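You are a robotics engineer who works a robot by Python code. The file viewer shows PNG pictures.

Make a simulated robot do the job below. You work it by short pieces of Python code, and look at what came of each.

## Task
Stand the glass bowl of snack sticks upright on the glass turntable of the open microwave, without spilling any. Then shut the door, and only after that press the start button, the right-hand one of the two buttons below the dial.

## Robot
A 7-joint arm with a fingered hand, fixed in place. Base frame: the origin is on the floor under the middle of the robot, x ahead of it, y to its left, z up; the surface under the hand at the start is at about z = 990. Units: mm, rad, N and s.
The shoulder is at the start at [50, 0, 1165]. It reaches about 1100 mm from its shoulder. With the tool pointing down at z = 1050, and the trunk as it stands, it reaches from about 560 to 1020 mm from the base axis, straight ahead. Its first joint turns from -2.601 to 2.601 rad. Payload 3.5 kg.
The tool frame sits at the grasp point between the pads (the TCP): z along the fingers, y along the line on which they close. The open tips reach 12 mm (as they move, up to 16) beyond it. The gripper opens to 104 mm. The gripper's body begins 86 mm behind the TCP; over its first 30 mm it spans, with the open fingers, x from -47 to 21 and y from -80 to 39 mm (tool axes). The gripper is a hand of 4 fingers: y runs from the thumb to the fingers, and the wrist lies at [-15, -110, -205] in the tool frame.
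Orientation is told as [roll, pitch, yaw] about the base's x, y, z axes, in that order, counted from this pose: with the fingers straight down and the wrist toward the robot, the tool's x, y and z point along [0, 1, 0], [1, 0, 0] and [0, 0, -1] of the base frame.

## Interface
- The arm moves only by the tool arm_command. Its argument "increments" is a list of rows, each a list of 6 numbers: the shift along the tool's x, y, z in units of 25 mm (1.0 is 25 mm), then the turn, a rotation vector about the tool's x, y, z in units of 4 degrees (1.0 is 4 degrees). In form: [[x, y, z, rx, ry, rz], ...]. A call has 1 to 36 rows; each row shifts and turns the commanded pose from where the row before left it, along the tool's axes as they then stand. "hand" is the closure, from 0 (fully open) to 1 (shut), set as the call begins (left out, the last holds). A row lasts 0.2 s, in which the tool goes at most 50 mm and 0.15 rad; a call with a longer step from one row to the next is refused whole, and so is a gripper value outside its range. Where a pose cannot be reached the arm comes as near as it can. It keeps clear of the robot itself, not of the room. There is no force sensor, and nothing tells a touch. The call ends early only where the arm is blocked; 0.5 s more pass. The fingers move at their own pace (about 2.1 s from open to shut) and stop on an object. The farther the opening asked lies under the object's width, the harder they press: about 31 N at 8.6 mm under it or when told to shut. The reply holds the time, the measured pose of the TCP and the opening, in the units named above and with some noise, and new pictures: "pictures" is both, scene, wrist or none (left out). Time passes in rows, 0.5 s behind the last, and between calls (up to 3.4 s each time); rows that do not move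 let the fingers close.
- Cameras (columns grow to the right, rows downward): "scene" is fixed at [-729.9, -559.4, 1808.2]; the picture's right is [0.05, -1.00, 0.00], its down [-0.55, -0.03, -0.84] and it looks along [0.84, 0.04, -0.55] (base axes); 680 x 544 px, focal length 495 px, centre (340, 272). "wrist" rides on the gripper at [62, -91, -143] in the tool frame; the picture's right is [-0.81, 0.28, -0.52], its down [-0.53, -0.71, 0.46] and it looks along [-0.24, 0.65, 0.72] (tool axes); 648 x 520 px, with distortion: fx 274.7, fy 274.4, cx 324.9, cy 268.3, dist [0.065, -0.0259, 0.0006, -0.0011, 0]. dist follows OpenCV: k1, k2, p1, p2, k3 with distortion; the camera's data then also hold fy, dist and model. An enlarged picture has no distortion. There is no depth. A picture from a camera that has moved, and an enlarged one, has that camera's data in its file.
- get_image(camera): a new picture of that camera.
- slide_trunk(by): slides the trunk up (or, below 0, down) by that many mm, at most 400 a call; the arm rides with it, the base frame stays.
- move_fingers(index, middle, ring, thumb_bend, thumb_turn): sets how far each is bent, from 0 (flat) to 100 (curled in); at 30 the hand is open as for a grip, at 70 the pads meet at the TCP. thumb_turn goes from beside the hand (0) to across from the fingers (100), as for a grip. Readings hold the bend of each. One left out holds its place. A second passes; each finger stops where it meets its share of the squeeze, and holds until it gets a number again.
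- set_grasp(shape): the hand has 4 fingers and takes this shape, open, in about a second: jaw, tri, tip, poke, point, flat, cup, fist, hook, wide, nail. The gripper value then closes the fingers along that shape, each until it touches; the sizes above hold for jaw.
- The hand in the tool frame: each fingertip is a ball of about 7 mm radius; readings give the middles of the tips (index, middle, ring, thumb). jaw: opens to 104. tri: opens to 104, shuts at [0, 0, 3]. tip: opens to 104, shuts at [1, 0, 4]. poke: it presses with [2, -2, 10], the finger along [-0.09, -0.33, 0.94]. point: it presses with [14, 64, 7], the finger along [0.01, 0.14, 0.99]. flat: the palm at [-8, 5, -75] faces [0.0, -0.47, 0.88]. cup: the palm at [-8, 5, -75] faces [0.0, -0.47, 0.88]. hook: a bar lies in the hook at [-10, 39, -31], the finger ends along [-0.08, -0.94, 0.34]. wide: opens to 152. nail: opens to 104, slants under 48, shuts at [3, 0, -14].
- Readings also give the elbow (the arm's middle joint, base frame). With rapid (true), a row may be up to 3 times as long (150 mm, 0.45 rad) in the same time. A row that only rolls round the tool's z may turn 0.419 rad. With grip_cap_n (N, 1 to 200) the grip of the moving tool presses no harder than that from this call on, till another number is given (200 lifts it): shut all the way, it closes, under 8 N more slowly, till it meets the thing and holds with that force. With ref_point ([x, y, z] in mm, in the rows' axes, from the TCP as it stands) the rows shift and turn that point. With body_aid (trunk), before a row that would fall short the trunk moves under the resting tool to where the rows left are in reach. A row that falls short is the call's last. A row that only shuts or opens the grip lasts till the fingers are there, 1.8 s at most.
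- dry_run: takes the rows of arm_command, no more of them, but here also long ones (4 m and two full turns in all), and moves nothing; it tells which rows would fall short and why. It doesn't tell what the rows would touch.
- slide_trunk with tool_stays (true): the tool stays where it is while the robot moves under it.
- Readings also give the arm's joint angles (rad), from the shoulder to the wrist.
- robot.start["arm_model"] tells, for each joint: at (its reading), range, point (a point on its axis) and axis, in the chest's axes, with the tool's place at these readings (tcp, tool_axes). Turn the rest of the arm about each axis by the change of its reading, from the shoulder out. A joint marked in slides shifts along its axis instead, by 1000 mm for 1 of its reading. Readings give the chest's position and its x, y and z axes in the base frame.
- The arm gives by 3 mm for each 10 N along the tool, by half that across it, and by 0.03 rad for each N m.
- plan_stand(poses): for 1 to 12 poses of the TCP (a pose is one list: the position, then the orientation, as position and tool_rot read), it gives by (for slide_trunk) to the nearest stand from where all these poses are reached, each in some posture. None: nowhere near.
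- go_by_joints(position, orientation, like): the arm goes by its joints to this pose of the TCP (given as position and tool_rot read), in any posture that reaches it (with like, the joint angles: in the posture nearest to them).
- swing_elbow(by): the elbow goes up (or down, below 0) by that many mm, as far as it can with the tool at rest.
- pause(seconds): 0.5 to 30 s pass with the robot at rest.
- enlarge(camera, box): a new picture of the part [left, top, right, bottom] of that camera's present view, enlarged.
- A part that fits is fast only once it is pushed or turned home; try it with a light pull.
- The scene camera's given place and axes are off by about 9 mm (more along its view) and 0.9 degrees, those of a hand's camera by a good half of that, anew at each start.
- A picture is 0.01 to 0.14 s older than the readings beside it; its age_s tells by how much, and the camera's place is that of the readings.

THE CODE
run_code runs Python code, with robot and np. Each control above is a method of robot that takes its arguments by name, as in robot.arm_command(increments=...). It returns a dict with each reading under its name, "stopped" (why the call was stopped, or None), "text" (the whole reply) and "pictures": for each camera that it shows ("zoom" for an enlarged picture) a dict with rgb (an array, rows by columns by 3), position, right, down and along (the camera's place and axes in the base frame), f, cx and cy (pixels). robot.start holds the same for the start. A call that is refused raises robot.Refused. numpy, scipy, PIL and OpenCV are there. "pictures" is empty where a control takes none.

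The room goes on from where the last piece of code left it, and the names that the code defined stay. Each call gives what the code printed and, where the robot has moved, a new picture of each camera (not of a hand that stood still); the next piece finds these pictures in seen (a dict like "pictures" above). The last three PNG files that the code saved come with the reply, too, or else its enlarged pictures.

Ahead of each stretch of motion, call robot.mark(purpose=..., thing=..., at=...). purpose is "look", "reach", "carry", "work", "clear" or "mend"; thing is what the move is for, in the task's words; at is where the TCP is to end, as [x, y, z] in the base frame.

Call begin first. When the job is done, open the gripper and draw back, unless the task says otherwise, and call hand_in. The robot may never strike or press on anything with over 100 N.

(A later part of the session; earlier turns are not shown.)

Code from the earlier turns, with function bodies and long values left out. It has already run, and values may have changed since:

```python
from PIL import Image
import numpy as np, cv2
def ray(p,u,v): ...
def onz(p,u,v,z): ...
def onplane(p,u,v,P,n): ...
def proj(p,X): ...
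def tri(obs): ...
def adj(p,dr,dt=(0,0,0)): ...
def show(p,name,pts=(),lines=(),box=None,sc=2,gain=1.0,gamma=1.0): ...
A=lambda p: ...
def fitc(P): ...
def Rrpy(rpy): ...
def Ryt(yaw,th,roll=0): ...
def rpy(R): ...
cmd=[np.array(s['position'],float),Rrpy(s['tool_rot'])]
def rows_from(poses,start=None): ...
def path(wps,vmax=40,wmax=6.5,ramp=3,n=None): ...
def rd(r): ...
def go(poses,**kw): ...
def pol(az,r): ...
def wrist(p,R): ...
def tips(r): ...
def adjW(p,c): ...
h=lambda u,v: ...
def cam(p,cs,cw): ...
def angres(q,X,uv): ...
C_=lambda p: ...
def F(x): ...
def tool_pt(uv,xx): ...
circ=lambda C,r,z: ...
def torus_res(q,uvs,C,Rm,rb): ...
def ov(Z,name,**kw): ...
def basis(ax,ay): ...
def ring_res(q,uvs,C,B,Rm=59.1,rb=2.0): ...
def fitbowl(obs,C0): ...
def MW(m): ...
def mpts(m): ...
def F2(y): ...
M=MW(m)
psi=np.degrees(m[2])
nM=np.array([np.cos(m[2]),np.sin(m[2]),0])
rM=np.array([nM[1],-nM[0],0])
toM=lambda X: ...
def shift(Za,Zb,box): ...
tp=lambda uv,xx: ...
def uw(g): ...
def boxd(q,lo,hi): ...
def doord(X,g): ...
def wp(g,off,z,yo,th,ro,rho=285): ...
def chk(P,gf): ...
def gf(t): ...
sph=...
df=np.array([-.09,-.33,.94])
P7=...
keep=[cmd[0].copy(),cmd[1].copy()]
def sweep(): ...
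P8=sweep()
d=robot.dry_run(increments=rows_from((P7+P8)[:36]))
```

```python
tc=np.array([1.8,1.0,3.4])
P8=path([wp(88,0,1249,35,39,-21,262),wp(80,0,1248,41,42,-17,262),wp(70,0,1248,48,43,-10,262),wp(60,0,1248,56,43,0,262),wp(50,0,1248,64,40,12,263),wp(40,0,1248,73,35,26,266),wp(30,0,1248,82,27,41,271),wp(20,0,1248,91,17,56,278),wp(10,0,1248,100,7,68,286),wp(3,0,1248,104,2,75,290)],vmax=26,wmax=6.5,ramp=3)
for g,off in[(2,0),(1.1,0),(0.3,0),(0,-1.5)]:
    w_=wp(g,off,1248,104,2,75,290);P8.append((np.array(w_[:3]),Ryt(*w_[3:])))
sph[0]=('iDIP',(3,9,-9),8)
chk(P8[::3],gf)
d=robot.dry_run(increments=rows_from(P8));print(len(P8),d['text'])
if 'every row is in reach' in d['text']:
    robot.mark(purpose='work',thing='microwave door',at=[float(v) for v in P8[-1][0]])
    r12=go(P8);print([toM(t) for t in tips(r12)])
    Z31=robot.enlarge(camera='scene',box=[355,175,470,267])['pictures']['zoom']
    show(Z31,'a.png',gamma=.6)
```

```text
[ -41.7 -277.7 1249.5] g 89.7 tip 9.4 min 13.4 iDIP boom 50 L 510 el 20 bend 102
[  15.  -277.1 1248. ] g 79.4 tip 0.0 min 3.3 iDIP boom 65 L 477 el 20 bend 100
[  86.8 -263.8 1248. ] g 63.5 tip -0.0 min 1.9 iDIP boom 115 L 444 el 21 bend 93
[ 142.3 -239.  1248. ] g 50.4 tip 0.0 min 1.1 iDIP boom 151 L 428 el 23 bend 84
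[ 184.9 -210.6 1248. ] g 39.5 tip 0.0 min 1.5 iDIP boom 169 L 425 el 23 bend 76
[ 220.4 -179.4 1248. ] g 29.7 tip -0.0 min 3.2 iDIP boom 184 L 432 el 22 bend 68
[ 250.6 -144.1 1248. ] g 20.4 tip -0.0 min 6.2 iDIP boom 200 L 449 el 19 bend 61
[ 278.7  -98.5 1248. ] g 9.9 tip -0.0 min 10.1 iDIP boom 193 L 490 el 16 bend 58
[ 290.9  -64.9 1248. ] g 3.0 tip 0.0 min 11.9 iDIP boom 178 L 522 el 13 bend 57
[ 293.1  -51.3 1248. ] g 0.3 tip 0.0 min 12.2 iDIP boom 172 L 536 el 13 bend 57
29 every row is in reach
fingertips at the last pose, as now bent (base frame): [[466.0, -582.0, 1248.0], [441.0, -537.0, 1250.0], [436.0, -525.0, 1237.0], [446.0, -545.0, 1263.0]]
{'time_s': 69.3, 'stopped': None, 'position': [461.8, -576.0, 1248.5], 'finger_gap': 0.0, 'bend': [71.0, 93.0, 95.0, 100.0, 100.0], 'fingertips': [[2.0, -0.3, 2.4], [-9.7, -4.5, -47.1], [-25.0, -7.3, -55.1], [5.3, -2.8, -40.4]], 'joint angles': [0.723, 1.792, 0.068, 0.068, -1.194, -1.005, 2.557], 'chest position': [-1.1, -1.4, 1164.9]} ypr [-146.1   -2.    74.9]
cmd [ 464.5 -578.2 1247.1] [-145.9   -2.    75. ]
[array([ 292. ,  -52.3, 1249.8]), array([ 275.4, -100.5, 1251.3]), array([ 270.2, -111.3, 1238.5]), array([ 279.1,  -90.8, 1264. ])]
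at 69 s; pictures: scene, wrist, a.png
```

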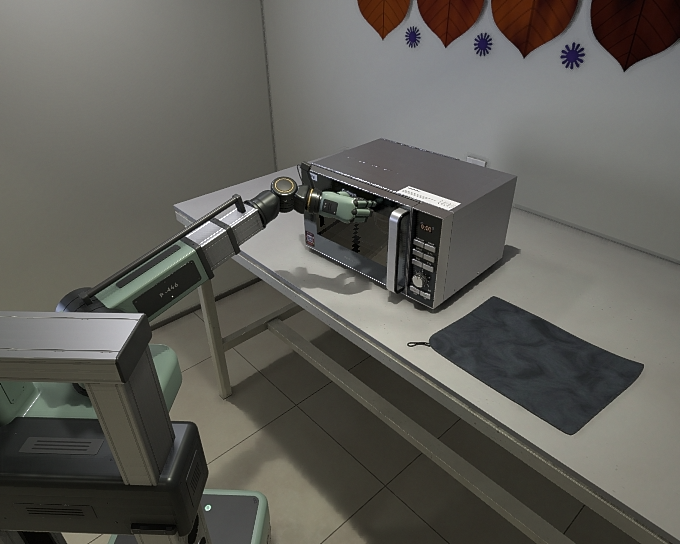

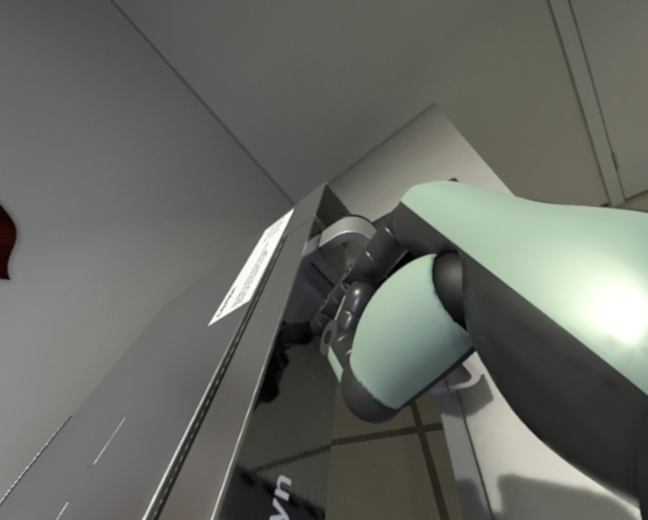

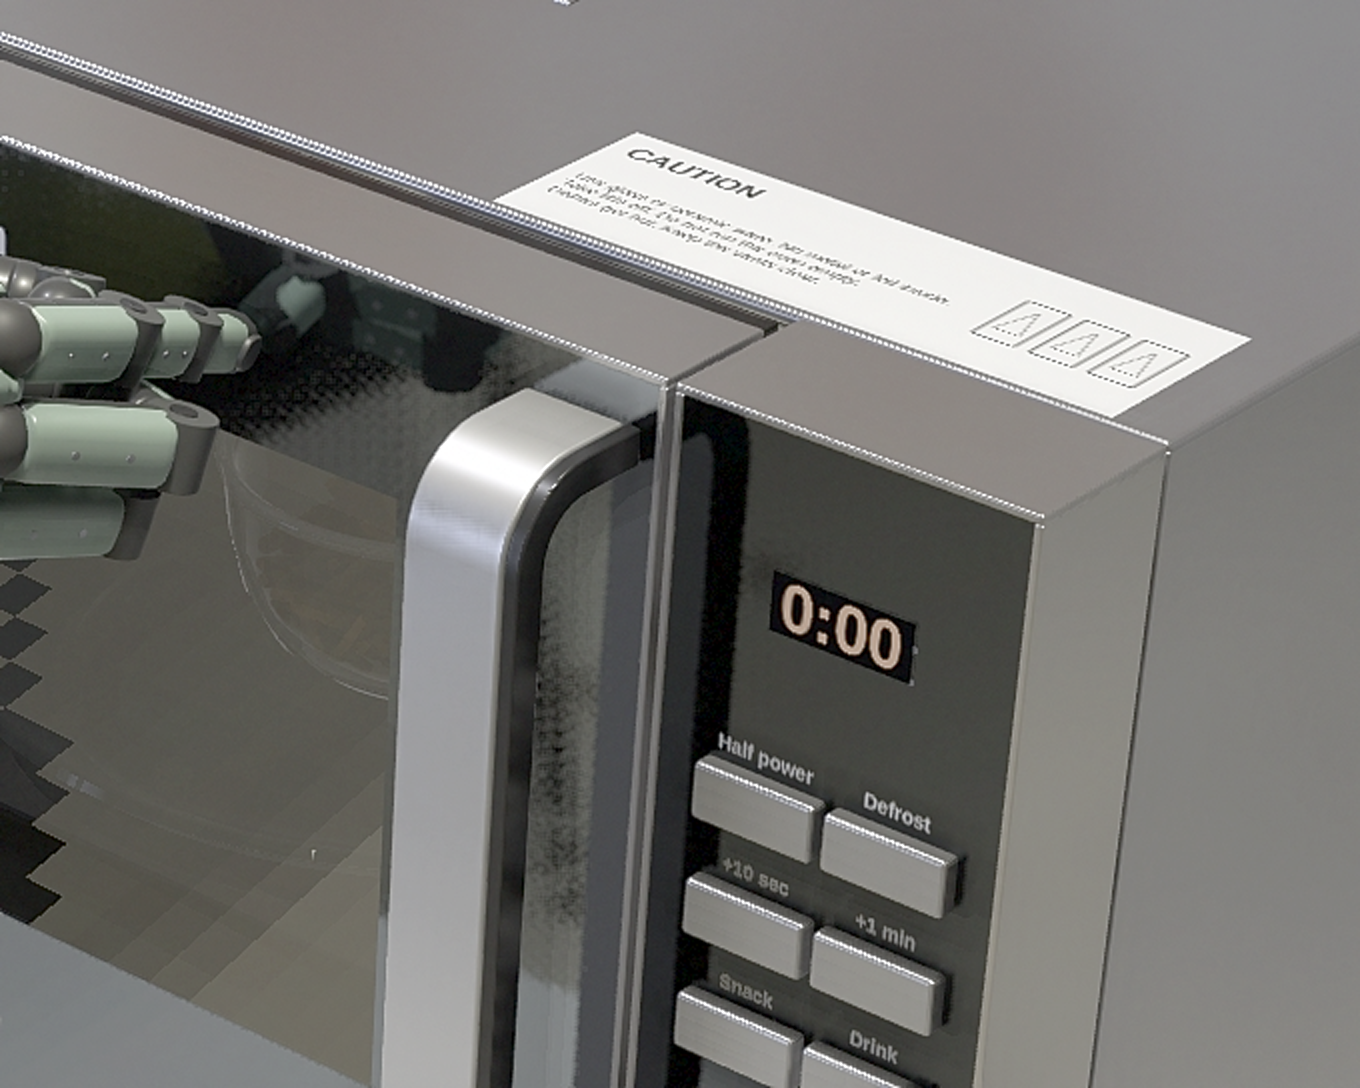

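```python
sph=[('iDIP',(3,9,-9),8.5),('iPIP',(7,22,-33),10),('mPIP',(-11,32,-28),10),('mDIP',(-10,4,-30),9),('rPIP',(-29,26,-35),10),('rDIP',(-27,-1,-38),9),('tIP',(5,-19,-25),11),('tMid',(4,-32,-37),10),('tMP',(3,-45,-49),13),('tMeta',(3,-45,-80),18),('palmR',(-37,25,-85),12),('palmL',(12,28,-85),12),('heel',(-35,-35,-115),14),('flange',(-15,-65,-145),36),('cam',(62,-91,-143),25),('wrist',(-15,-110,-205),55)]
def obst(X):
    q=toM(X);rad=np.hypot(q[0]-457.7,q[2]-1083.5)-18;ax=-65-q[1]
    return dict(body=boxd(q,[0,-49.5,1006],[503,317,1273]),handle=boxd(q,[368,-92,1018],[400,-44,1259]),table=boxd(q,[-600,-216,900],[1500,600,990]),dial=np.hypot(max(rad,0),max(ax,0)))
def clear(p,R,withtip=True):
    out={}
    for n_,s_,r_ in sph+([('tip',tc,7)] if withtip else []):
        for k,v in obst(p+R@np.array(s_,float)).items():
            if k not in out or v-r_<out[k][0]: out[k]=(round(float(v-r_),1),n_)
    return out
def tw(a_,b_,z_,yo,th,ro): R=Ryt(psi-yo,th,ro);return [*(M(a_,b_,z_)-R@tc),psi-yo,th,ro]
for yo,th,ro in[(104,2,75),(100,10,72),(95,10,72),(95,15,70),(90,12,72),(95,8,76)]:
    w_=tw(477,-52,1040,yo,th,ro);print((yo,th,ro),clear(np.array(w_[:3]),Ryt(*w_[3:]),False))
P9=path([tw(305,-105,1240,102,3,75),tw(400,-130,1150,98,8,73),tw(470,-112,1062,95,11,72),tw(477,-72,1042,95,11,72)],vmax=38,ramp=2)
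for p,R in P9: print(toM(p+R@tc),clear(p,R))
print(robot.dry_run(increments=rows_from(P9))['text'])
```

```text
(104, 2, 75) {'body': (7.2, 'iDIP'), 'handle': (6.7, 'tMP'), 'table': (21.1, 'rPIP'), 'dial': (7.3, 'tIP')}
(100, 10, 72) {'body': (6.5, 'iDIP'), 'handle': (7.8, 'tMP'), 'table': (25.0, 'wrist'), 'dial': (9.0, 'tIP')}
(95, 10, 72) {'body': (6.0, 'iDIP'), 'handle': (12.1, 'tMP'), 'table': (26.3, 'rDIP'), 'dial': (9.8, 'tIP')}
(95, 15, 70) {'body': (5.8, 'iDIP'), 'handle': (11.0, 'tMP'), 'table': (24.3, 'wrist'), 'dial': (10.5, 'tIP')}
(90, 12, 72) {'body': (5.4, 'iDIP'), 'handle': (16.9, 'tMP'), 'table': (26.3, 'rDIP'), 'dial': (11.4, 'tIP')}
(95, 8, 76) {'body': (6.3, 'iDIP'), 'handle': (13.1, 'tMP'), 'table': (20.2, 'wrist'), 'dial': (11.1, 'tIP')}
[ 293.8  -60.2 1247.7] {'body': (3.7, 'tip'), 'handle': (42.5, 'mPIP'), 'table': (228.8, 'rPIP'), 'dial': (185.8, 'rPIP')}
[ 296.3  -83.7 1245.2] {'body': (27.2, 'tip'), 'handle': (48.1, 'mPIP'), 'table': (226.5, 'rPIP'), 'dial': (188.7, 'rPIP')}
[ 313.1 -112.3 1235.5] {'body': (55.8, 'tip'), 'handle': (51.3, 'iDIP'), 'table': (217.2, 'rPIP'), 'dial': (183.1, 'rPIP')}
[ 339.  -124.3 1214.4] {'body': (67.8, 'tip'), 'handle': (36.4, 'tip'), 'table': (197.1, 'rPIP'), 'dial': (162.4, 'tip')}
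[ 364.2 -129.  1189.5] {'body': (72.5, 'tip'), 'handle': (30.2, 'tip'), 'table': (173.4, 'rPIP'), 'dial': (131.9, 'tip')}
[ 388.5 -130.2 1163.2] {'body': (73.7, 'tip'), 'handle': (31.2, 'tip'), 'table': (148.2, 'rPIP'), 'dial': (102.2, 'tip')}
[ 411.6 -129.5 1136. ] {'body': (73.0, 'tip'), 'handle': (32.3, 'tip'), 'table': (121.6, 'rDIP'), 'dial': (75.8, 'tip')}
[ 433.6 -127.3 1107.9] {'body': (70.8, 'tip'), 'handle': (41.7, 'tip'), 'table': (93.8, 'rDIP'), 'dial': (57.4, 'tip')}
[ 455.2 -121.3 1080. ] {'body': (64.8, 'tip'), 'handle': (50.6, 'tIP'), 'table': (66.2, 'rDIP'), 'dial': (49.3, 'tip')}
[ 474.3 -104.7 1055.8] {'body': (48.2, 'tip'), 'handle': (48.7, 'tMP'), 'table': (42.1, 'rDIP'), 'dial': (35.2, 'tip')}
[ 476.8  -83.3 1045.8] {'body': (26.8, 'tip'), 'handle': (30.7, 'tMP'), 'table': (32.1, 'rDIP'), 'dial': (23.4, 'tip')}
[ 477.  -72. 1042.] {'body': (15.5, 'tip'), 'handle': (22.0, 'tMP'), 'table': (28.3, 'rDIP'), 'dial': (21.6, 'tip')}
every row is in reach
fingertips at the last pose, as now bent (base frame): [[325.0, -702.0, 1042.0], [294.0, -661.0, 1046.0], [286.0, -652.0, 1033.0], [302.0, -668.0, 1059.0]]
at 69 s; pictures: scene, wrist
```

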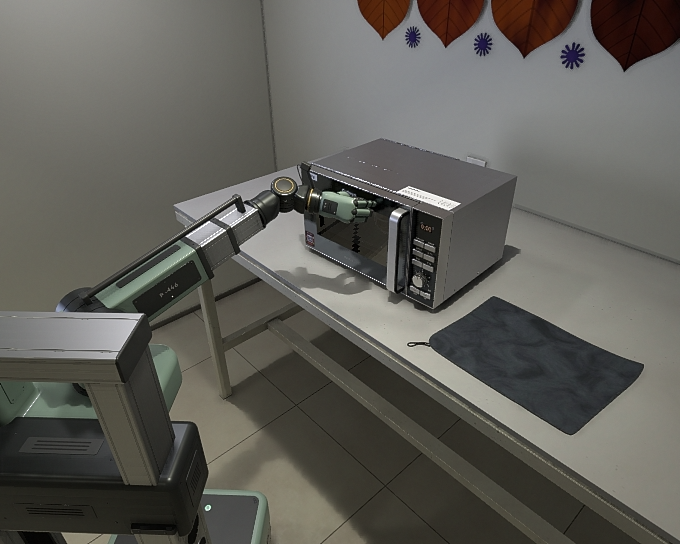

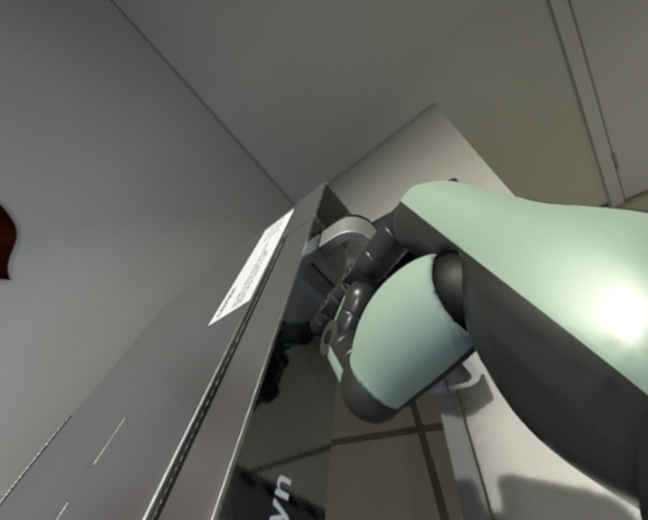

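```python
Z32=robot.enlarge(camera='scene',box=[385,185,445,233])['pictures']['zoom']
robot.mark(purpose='reach',thing='start button',at=[float(v) for v in P9[-1][0]])
r13=go(P9);print([toM(t) for t in tips(r13)])
Z33=robot.enlarge(camera='scene',box=[385,185,445,233])['pictures']['zoom']
Z34=robot.enlarge(camera='scene',box=[365,245,465,325])['pictures']['zoom']
Z35=robot.enlarge(camera='wrist',box=[220,220,400,400])['pictures']['zoom']
Image.fromarray(np.hstack([Z32['rgb'],Z33['rgb']])).save('a.png')
mk=[tips(r13)[0],M(474.8,-47,1040.3),M(440.9,-47.1,1040.2)]
show(Z34,'b.png',pts=proj(C_(Z34),mk),gamma=.6);show(Z35,'c.png',pts=proj(C_(Z35),mk),gamma=.6)
```

```text
{'time_s': 72.3, 'stopped': None, 'position': [322.1, -700.4, 1041.5], 'finger_gap': 0.0, 'bend': [71.0, 93.0, 95.0, 100.0, 100.0], 'fingertips': [[1.7, 1.1, 3.1], [-9.7, -4.5, -47.1], [-25.0, -7.3, -55.1], [5.3, -2.8, -40.4]], 'joint angles': [1.129, 1.389, 0.066, 0.066, -1.686, -0.391, 2.971], 'chest position': [-0.9, -0.4, 1164.0]} ypr [-137.1  -11.1   72.1]
cmd [ 323.5 -699.4 1041.2] [-136.9  -11.    72. ]
[array([ 478.8,  -72.7, 1042.4]), array([ 467.7, -123.2, 1045.8]), array([ 466.2, -135.4, 1033.3]), array([ 468.1, -112.2, 1058.1])]
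at 72 s; pictures: scene, wrist, a.png, b.png, c.png
```

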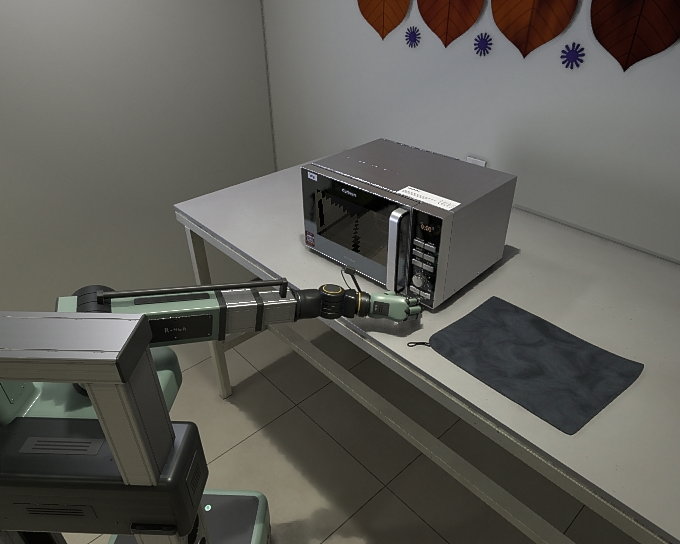

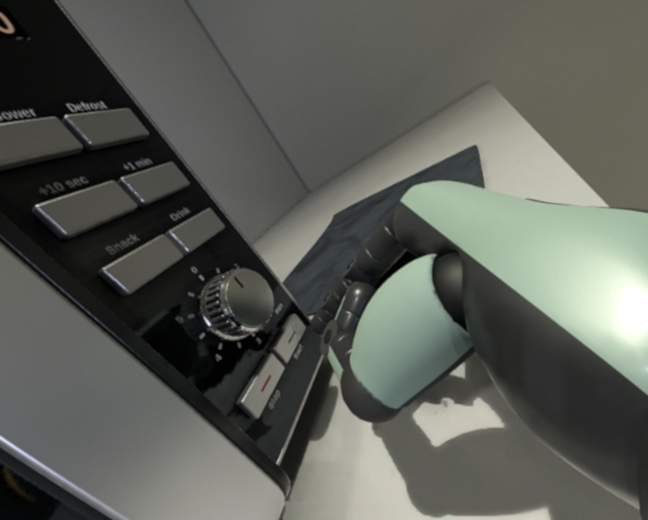

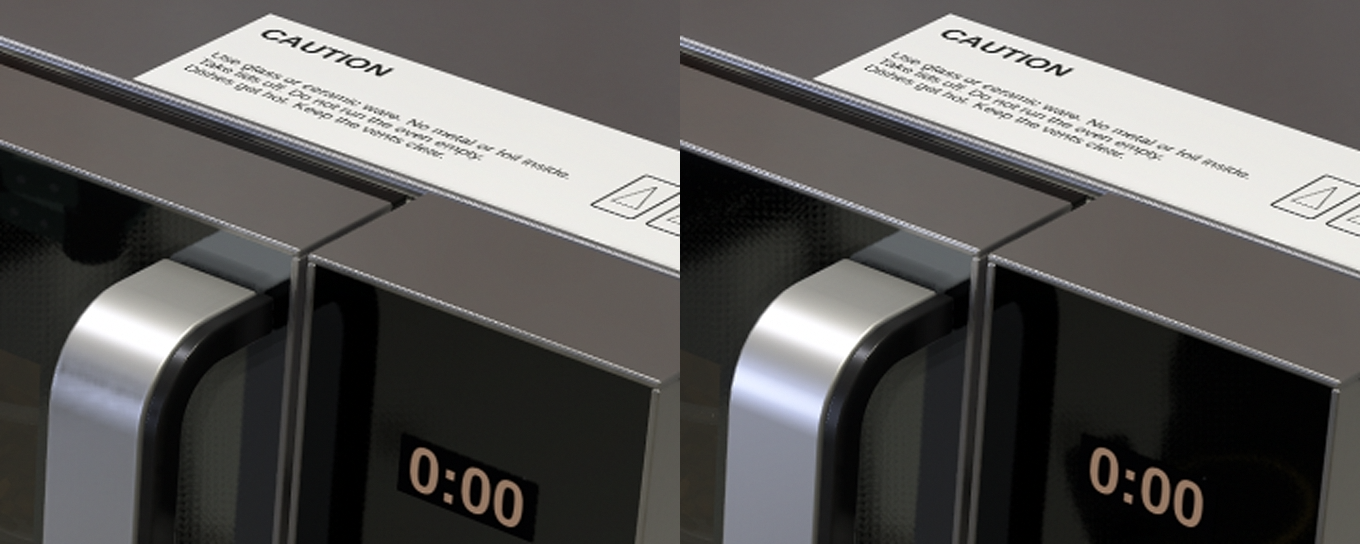

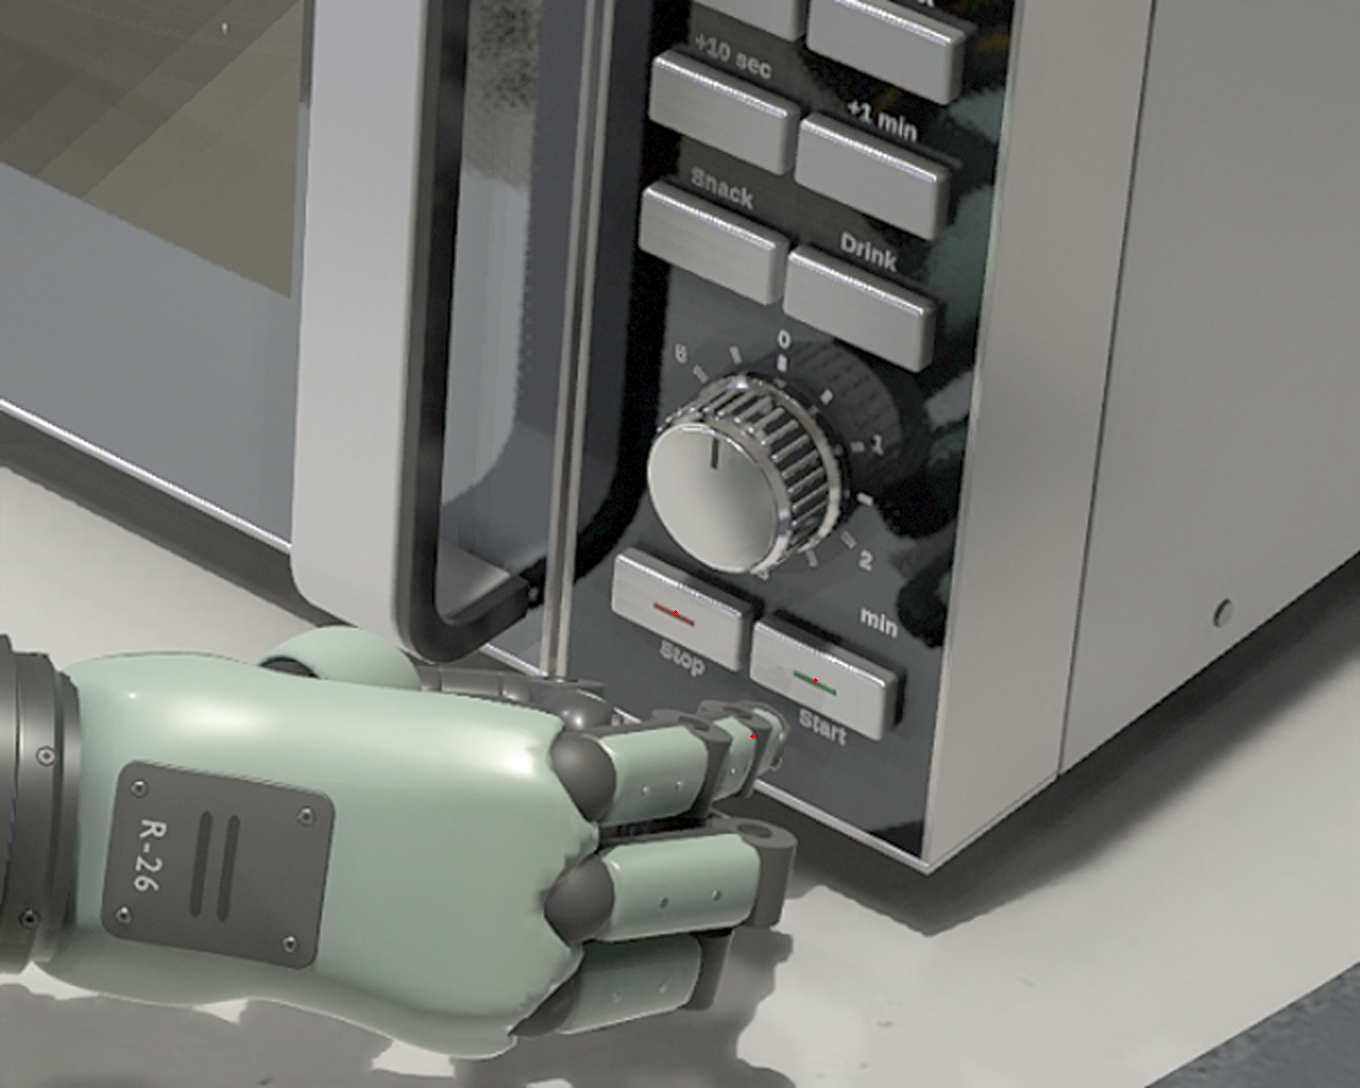

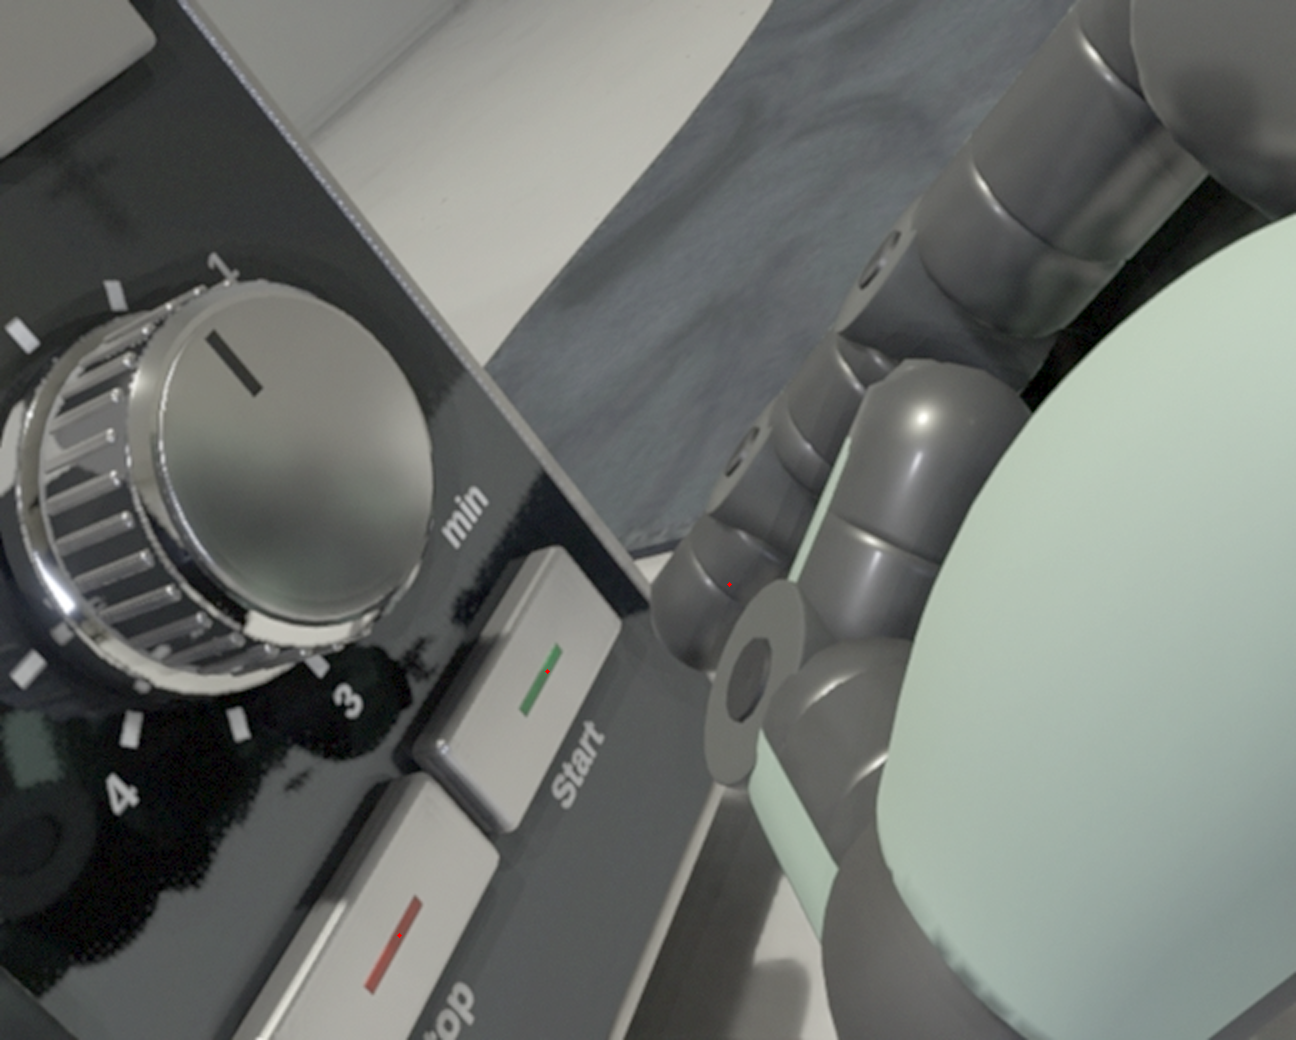

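```python
def tpz(*a_): w_=tw(*a_);return (np.array(w_[:3]),Ryt(*w_[3:]))
P10=[tpz(476,-66,1041.3,95,12,71),tpz(475.3,-60,1040.8,95,13,70.5),tpz(475,-56,1040.5,95,13,70.5),tpz(475,-52.5,1040.5,95,13,70.5),tpz(475,-49.5,1040.5,95,13,70.5)]
d=robot.dry_run(increments=rows_from(P10));print(d['text'])
if 'every row is in reach' in d['text']:
    robot.mark(purpose='work',thing='start button',at=[float(v) for v in P10[-1][0]])
    r14=go(P10);print([toM(t) for t in tips(r14)])
    Z36=robot.enlarge(camera='scene',box=[365,210,475,320])['pictures']['zoom']
    Z37=robot.enlarge(camera='wrist',box=[240,260,380,400])['pictures']['zoom']
    show(Z36,'b.png',gamma=.6);show(Z37,'c.png',gamma=.6)
```

```text
every row is in reach
fingertips at the last pose, as now bent (base frame): [[343.0, -716.0, 1041.0], [313.0, -675.0, 1046.0], [304.0, -665.0, 1033.0], [321.0, -681.0, 1058.0]]
{'time_s': 73.5, 'stopped': None, 'position': [338.0, -711.4, 1039.6], 'finger_gap': 0.0, 'bend': [71.0, 93.0, 95.0, 100.0, 100.0], 'fingertips': [[1.1, -0.3, 3.2], [-9.7, -4.5, -47.1], [-25.0, -7.3, -55.1], [5.3, -2.8, -40.4]], 'joint angles': [1.11, 1.396, 0.075, 0.075, -1.655, -0.417, 2.901], 'chest position': [-1.2, -0.2, 1163.9]} ypr [-137.   -12.9   70.4]
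cmd [ 341.6 -712.9 1039.7] [-136.9  -13.    70.5]
[array([ 475.1,  -53.5, 1039.5]), array([ 465. , -103.8, 1045.1]), array([ 463.7, -116.4, 1033. ]), array([ 465. ,  -92.4, 1057. ])]
at 75 s; pictures: scene, wrist, b.png, c.png
```

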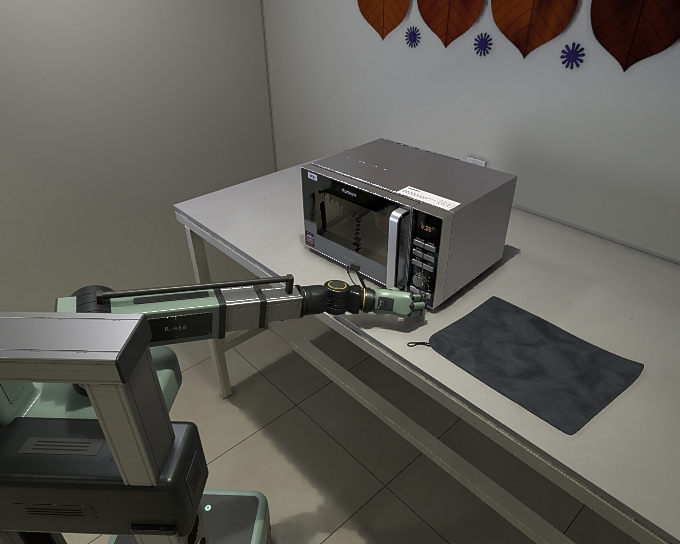

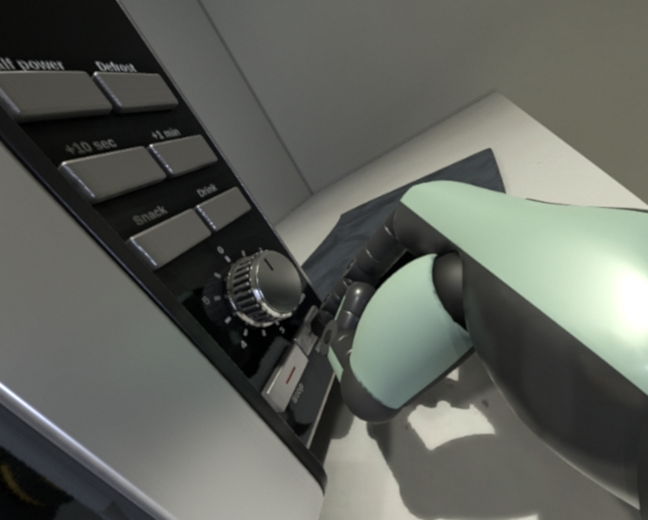

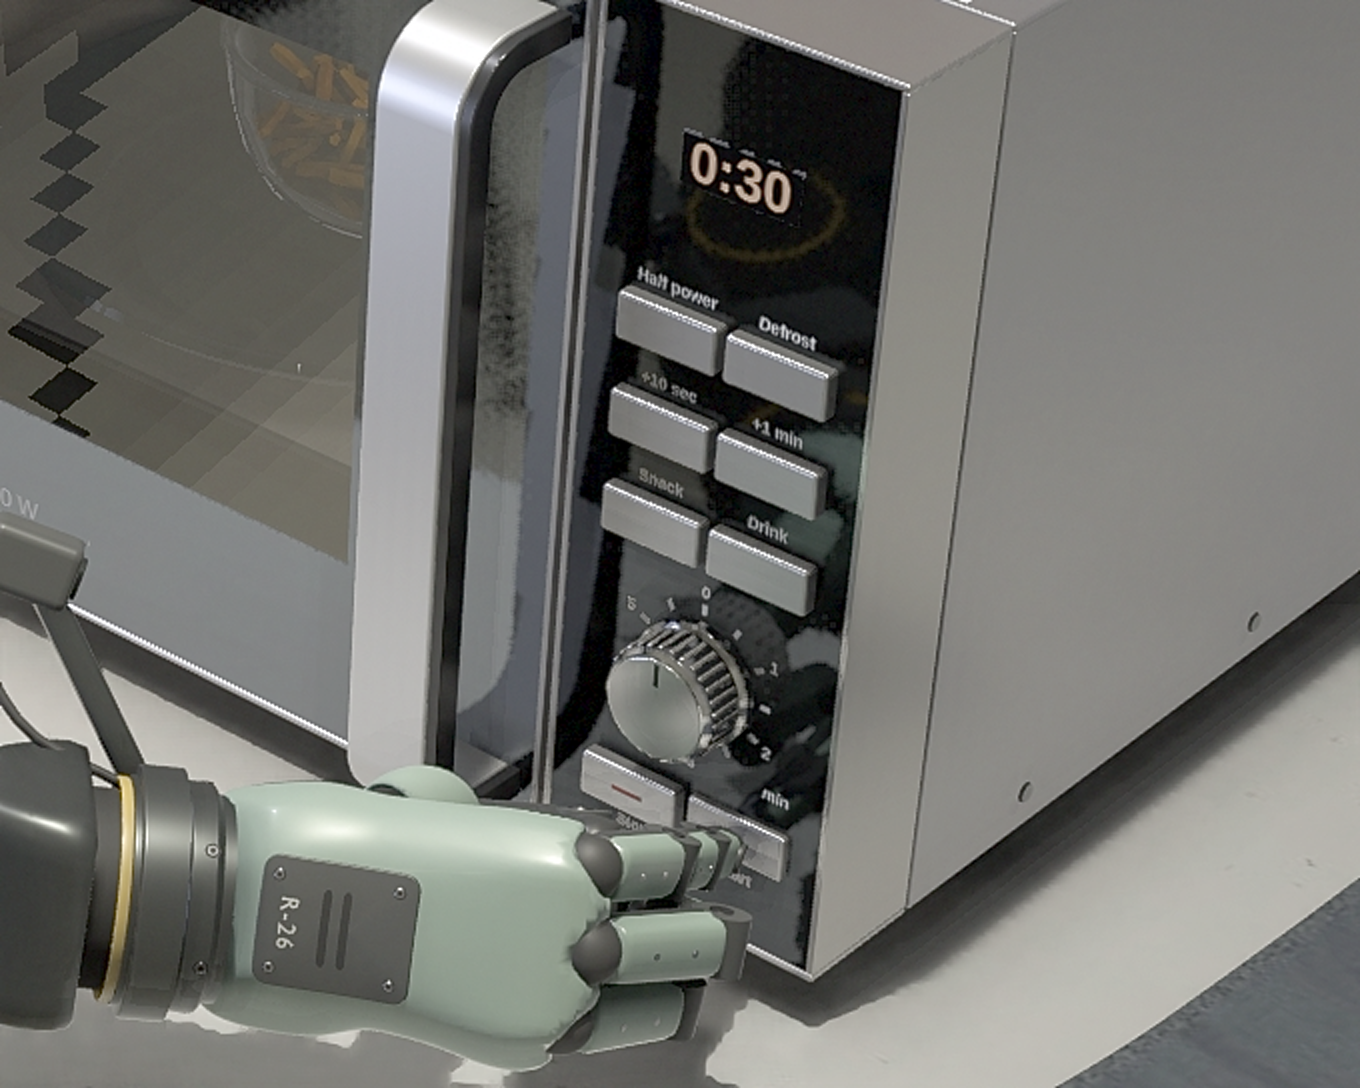

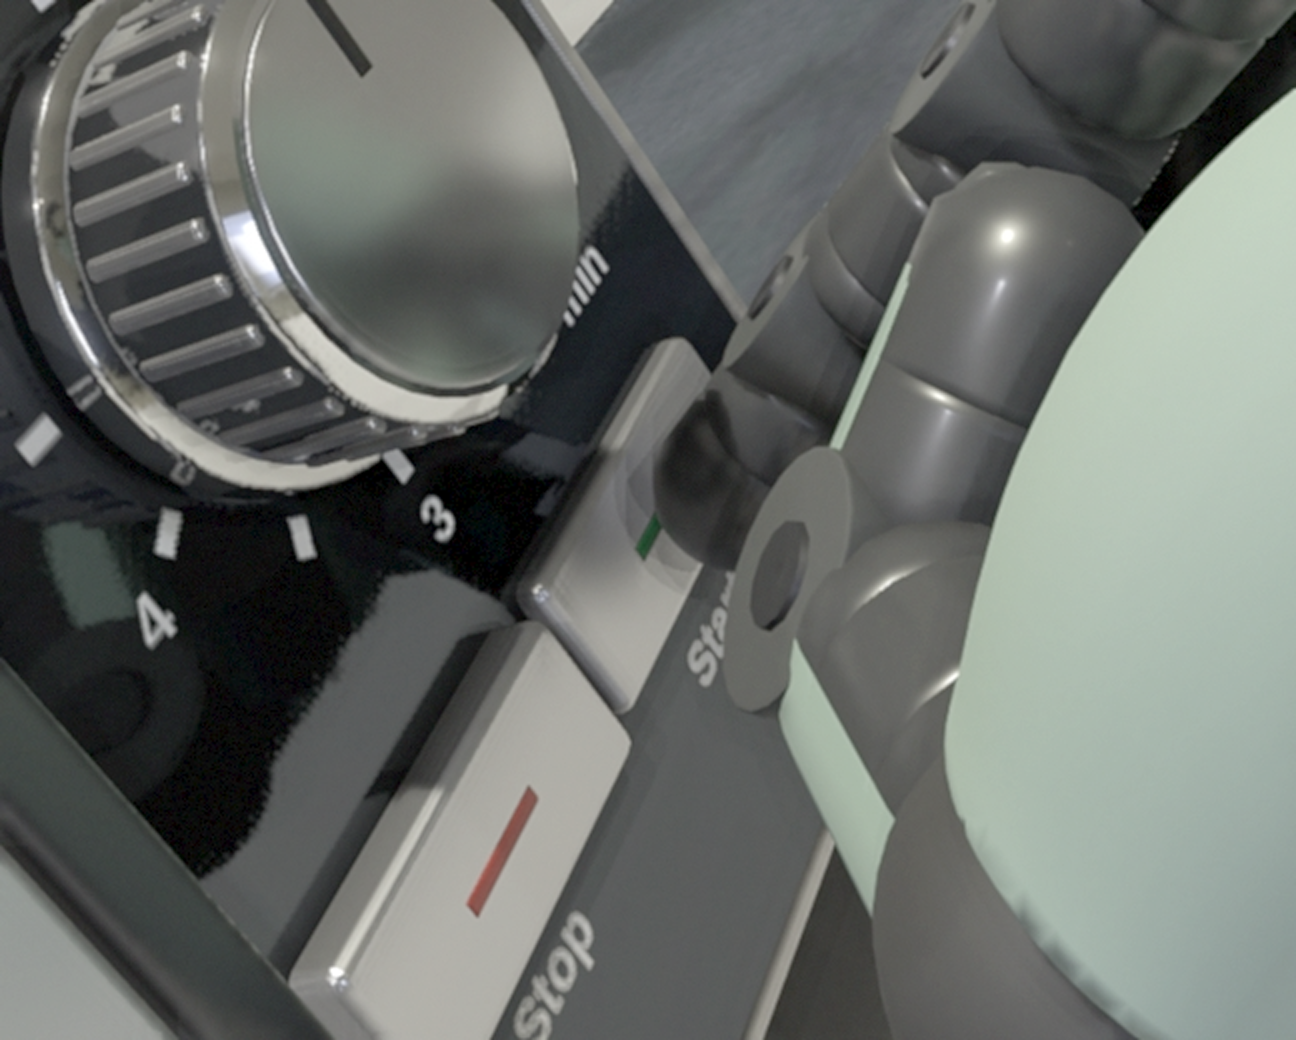

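```python
P11=path([tw(476,-85,1046,95,14,69),tw(490,-175,1115,88,20,58)],vmax=36,ramp=2)
for p,R in P11: print(toM(p+R@tc),clear(p,R),round(np.linalg.norm(wrist(p,R)-[50,0,1165])))
d=robot.dry_run(increments=rows_from(P11));print(d['text'])
if 'every row is in reach' in d['text']:
    robot.mark(purpose='clear',thing='start button',at=[float(v) for v in P11[-1][0]])
    r15=go(P11)
    r16=robot.set_grasp(shape='jaw');rd(r16)
    Z38=robot.enlarge(camera='scene',box=[290,140,480,310])['pictures']['zoom']
    Z39=robot.enlarge(camera='scene',box=[400,280,660,460])['pictures']['zoom']
    show(Z38,'a.png',gamma=.6);show(Z39,'b.png',gamma=.7)
```

```text
[ 475.   -59.7 1041.3] {'body': (3.2, 'tip'), 'handle': (12.0, 'tMP'), 'table': (29.2, 'rDIP'), 'dial': (14.1, 'tIP')} 543
[ 475.6  -79.8 1044.8] {'body': (23.3, 'tip'), 'handle': (25.9, 'tMP'), 'table': (33.3, 'rDIP'), 'dial': (21.8, 'tip')} 525
[ 478.3 -108.6 1054.6] {'body': (52.1, 'tip'), 'handle': (52.2, 'tMP'), 'table': (44.9, 'rDIP'), 'dial': (40.0, 'tip')} 498
[ 481.5 -134.4 1070.7] {'body': (77.9, 'tip'), 'handle': (75.6, 'tIP'), 'table': (63.2, 'rDIP'), 'dial': (62.9, 'tip')} 474
[ 485.3 -156.5 1091.2] {'body': (100.0, 'tip'), 'handle': (95.7, 'tIP'), 'table': (86.4, 'rDIP'), 'dial': (85.1, 'tip')} 454
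[ 488.3 -169.2 1106.8] {'body': (112.7, 'tip'), 'handle': (108.2, 'tIP'), 'table': (103.9, 'rDIP'), 'dial': (99.2, 'tip')} 445
[ 490. -175. 1115.] {'body': (118.5, 'tip'), 'handle': (114.0, 'tIP'), 'table': (113.3, 'rDIP'), 'dial': (106.3, 'tip')} 441
every row is in reach
fingertips at the last pose, as now bent (base frame): [[245.0, -635.0, 1116.0], [210.0, -604.0, 1130.0], [198.0, -595.0, 1120.0], [221.0, -611.0, 1139.0]]
{'time_s': 82.1, 'stopped': None, 'position': [237.5, -640.3, 1114.2], 'finger_gap': 0.0, 'bend': [71.0, 93.0, 95.0, 100.0, 100.0], 'fingertips': [[3.2, 0.6, 2.1], [-9.7, -4.5, -47.1], [-25.0, -7.3, -55.1], [5.3, -2.8, -40.4]], 'joint angles': [1.257, 1.578, 0.021, 0.021, -0.873, -0.318, 1.845], 'chest position': [-1.0, -0.3, 1164.0]} ypr [-129.8  -19.8   58. ]
cmd [ 237.8 -640.4 1114.9] [-129.9  -20.    58. ]
{'time_s': 83.5, 'stopped': None, 'position': [237.5, -640.6, 1114.6], 'finger_gap': 98.0, 'bend': [32.0, 32.0, 36.0, 33.0, 97.0], 'fingertips': [[4.8, 56.0, 3.8], [-10.6, 56.4, 4.2], [-28.8, 50.7, 1.9], [0.0, -56.1, 3.0]], 'joint angles': [1.257, 1.578, 0.021, 0.021, -0.873, -0.318, 1.845], 'chest position': [-1.1, -0.3, 1164.0]} ypr [-129.8  -19.8   58. ]
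cmd [ 237.8 -640.4 1114.9] [-129.9  -20.    58. ]
at 85 s; pictures: scene, wrist, a.png, b.png
```

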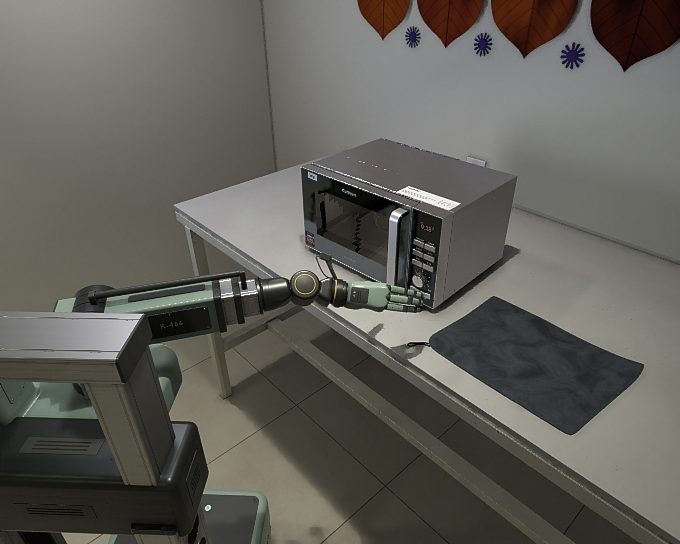

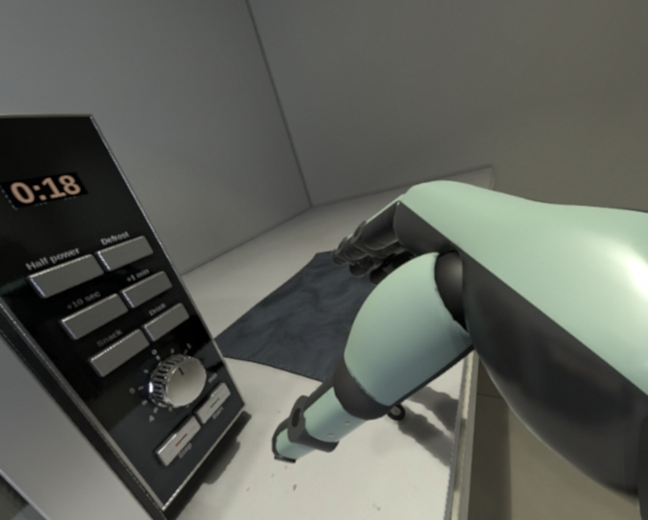

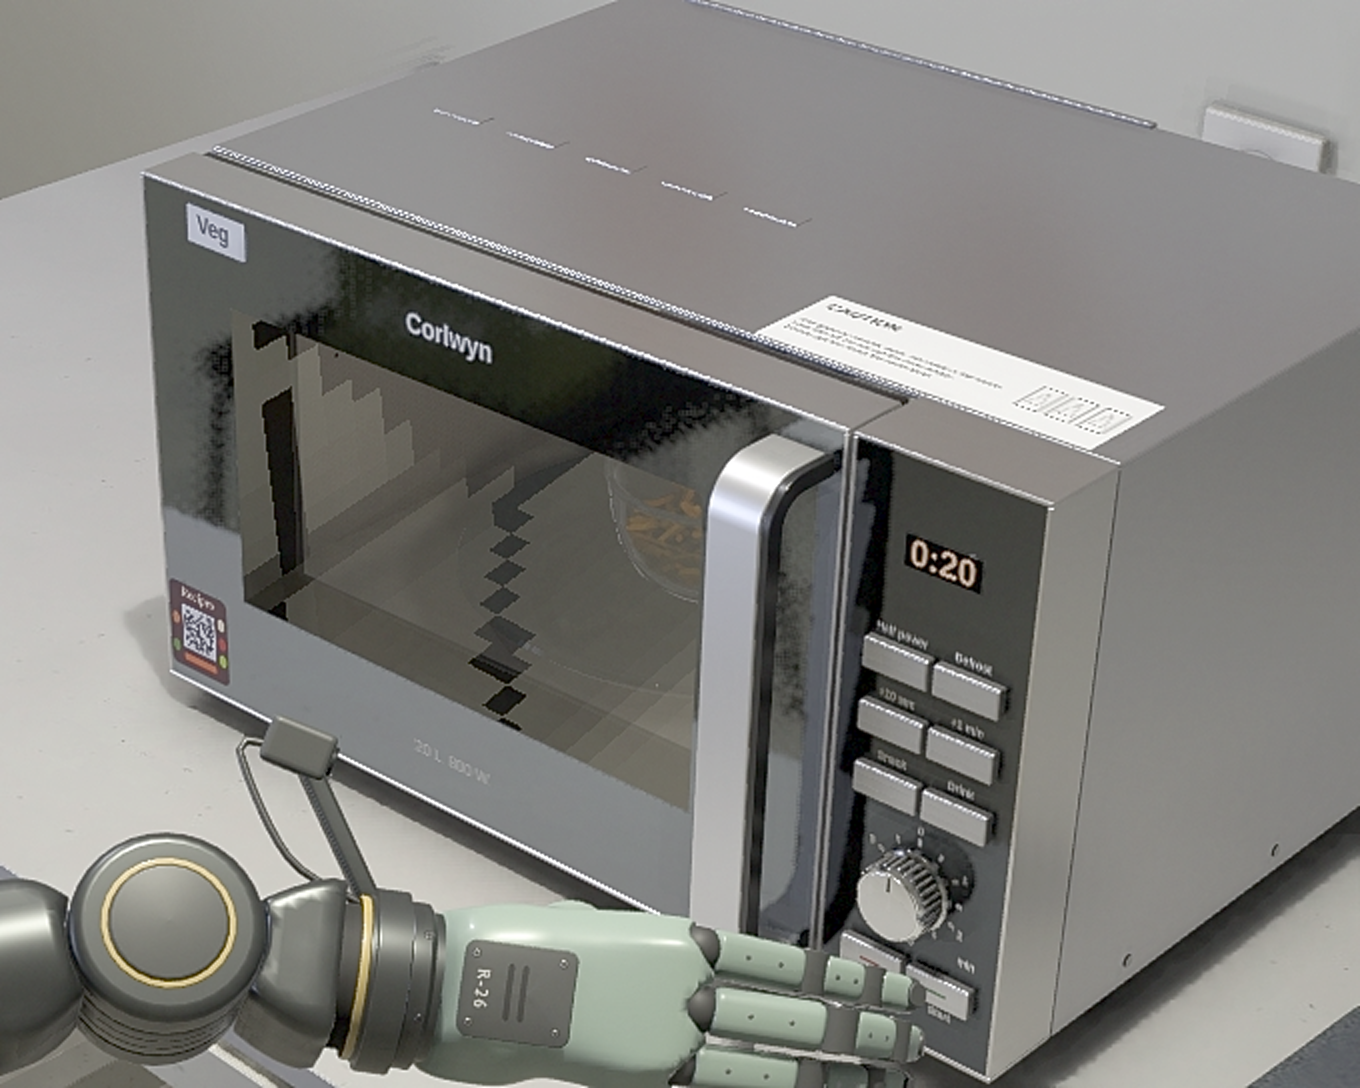

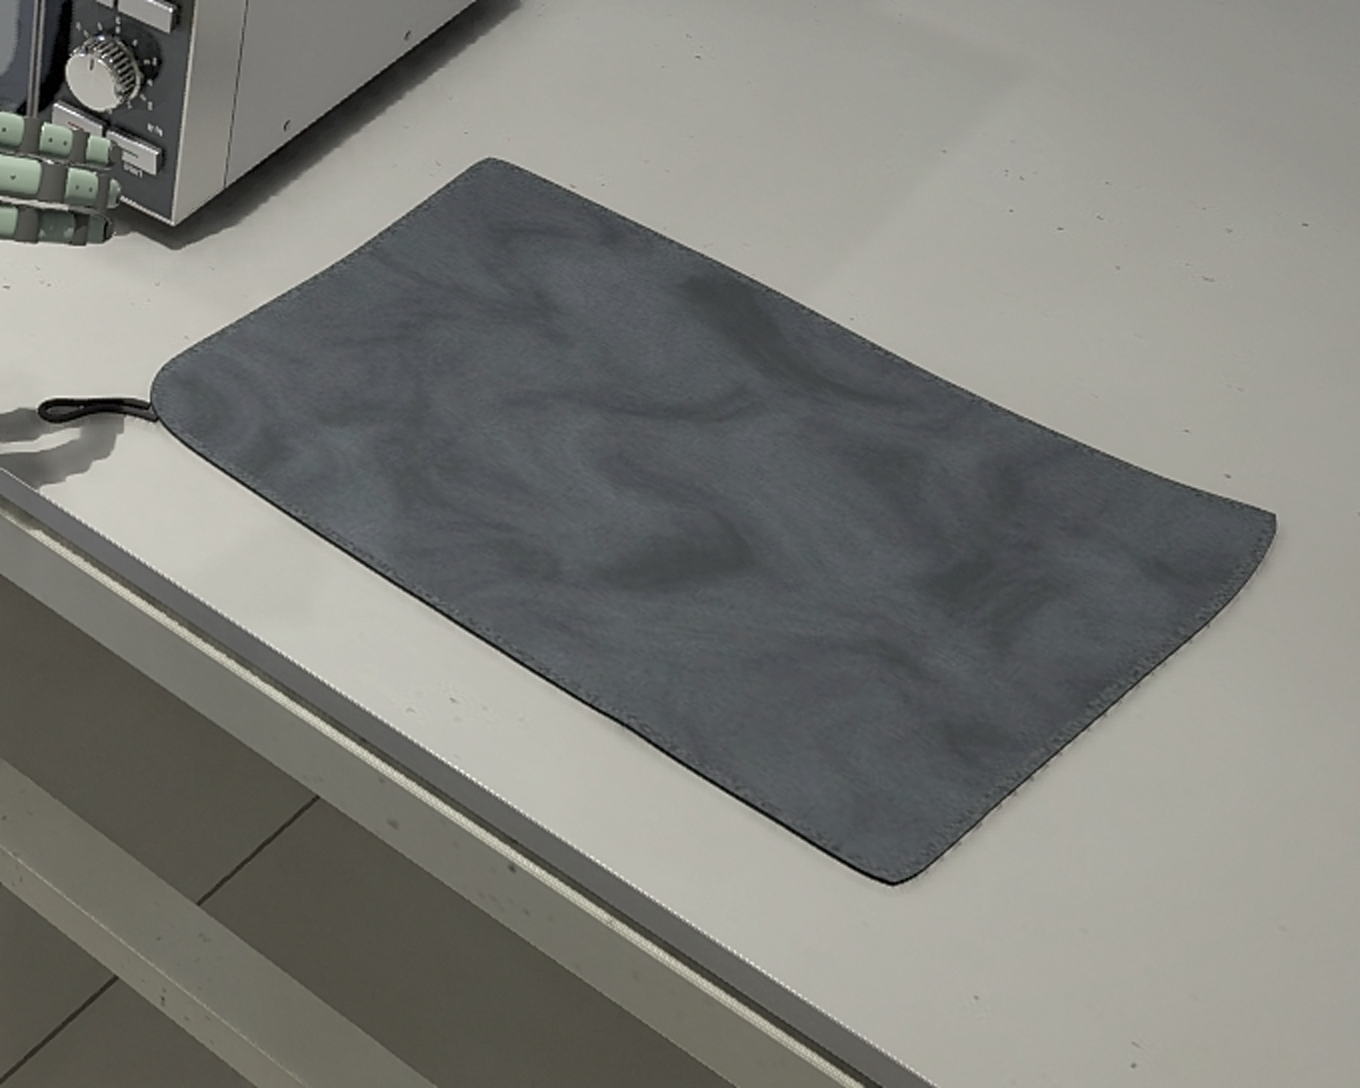

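Request:
hand_in()

```text
Handed in.
```

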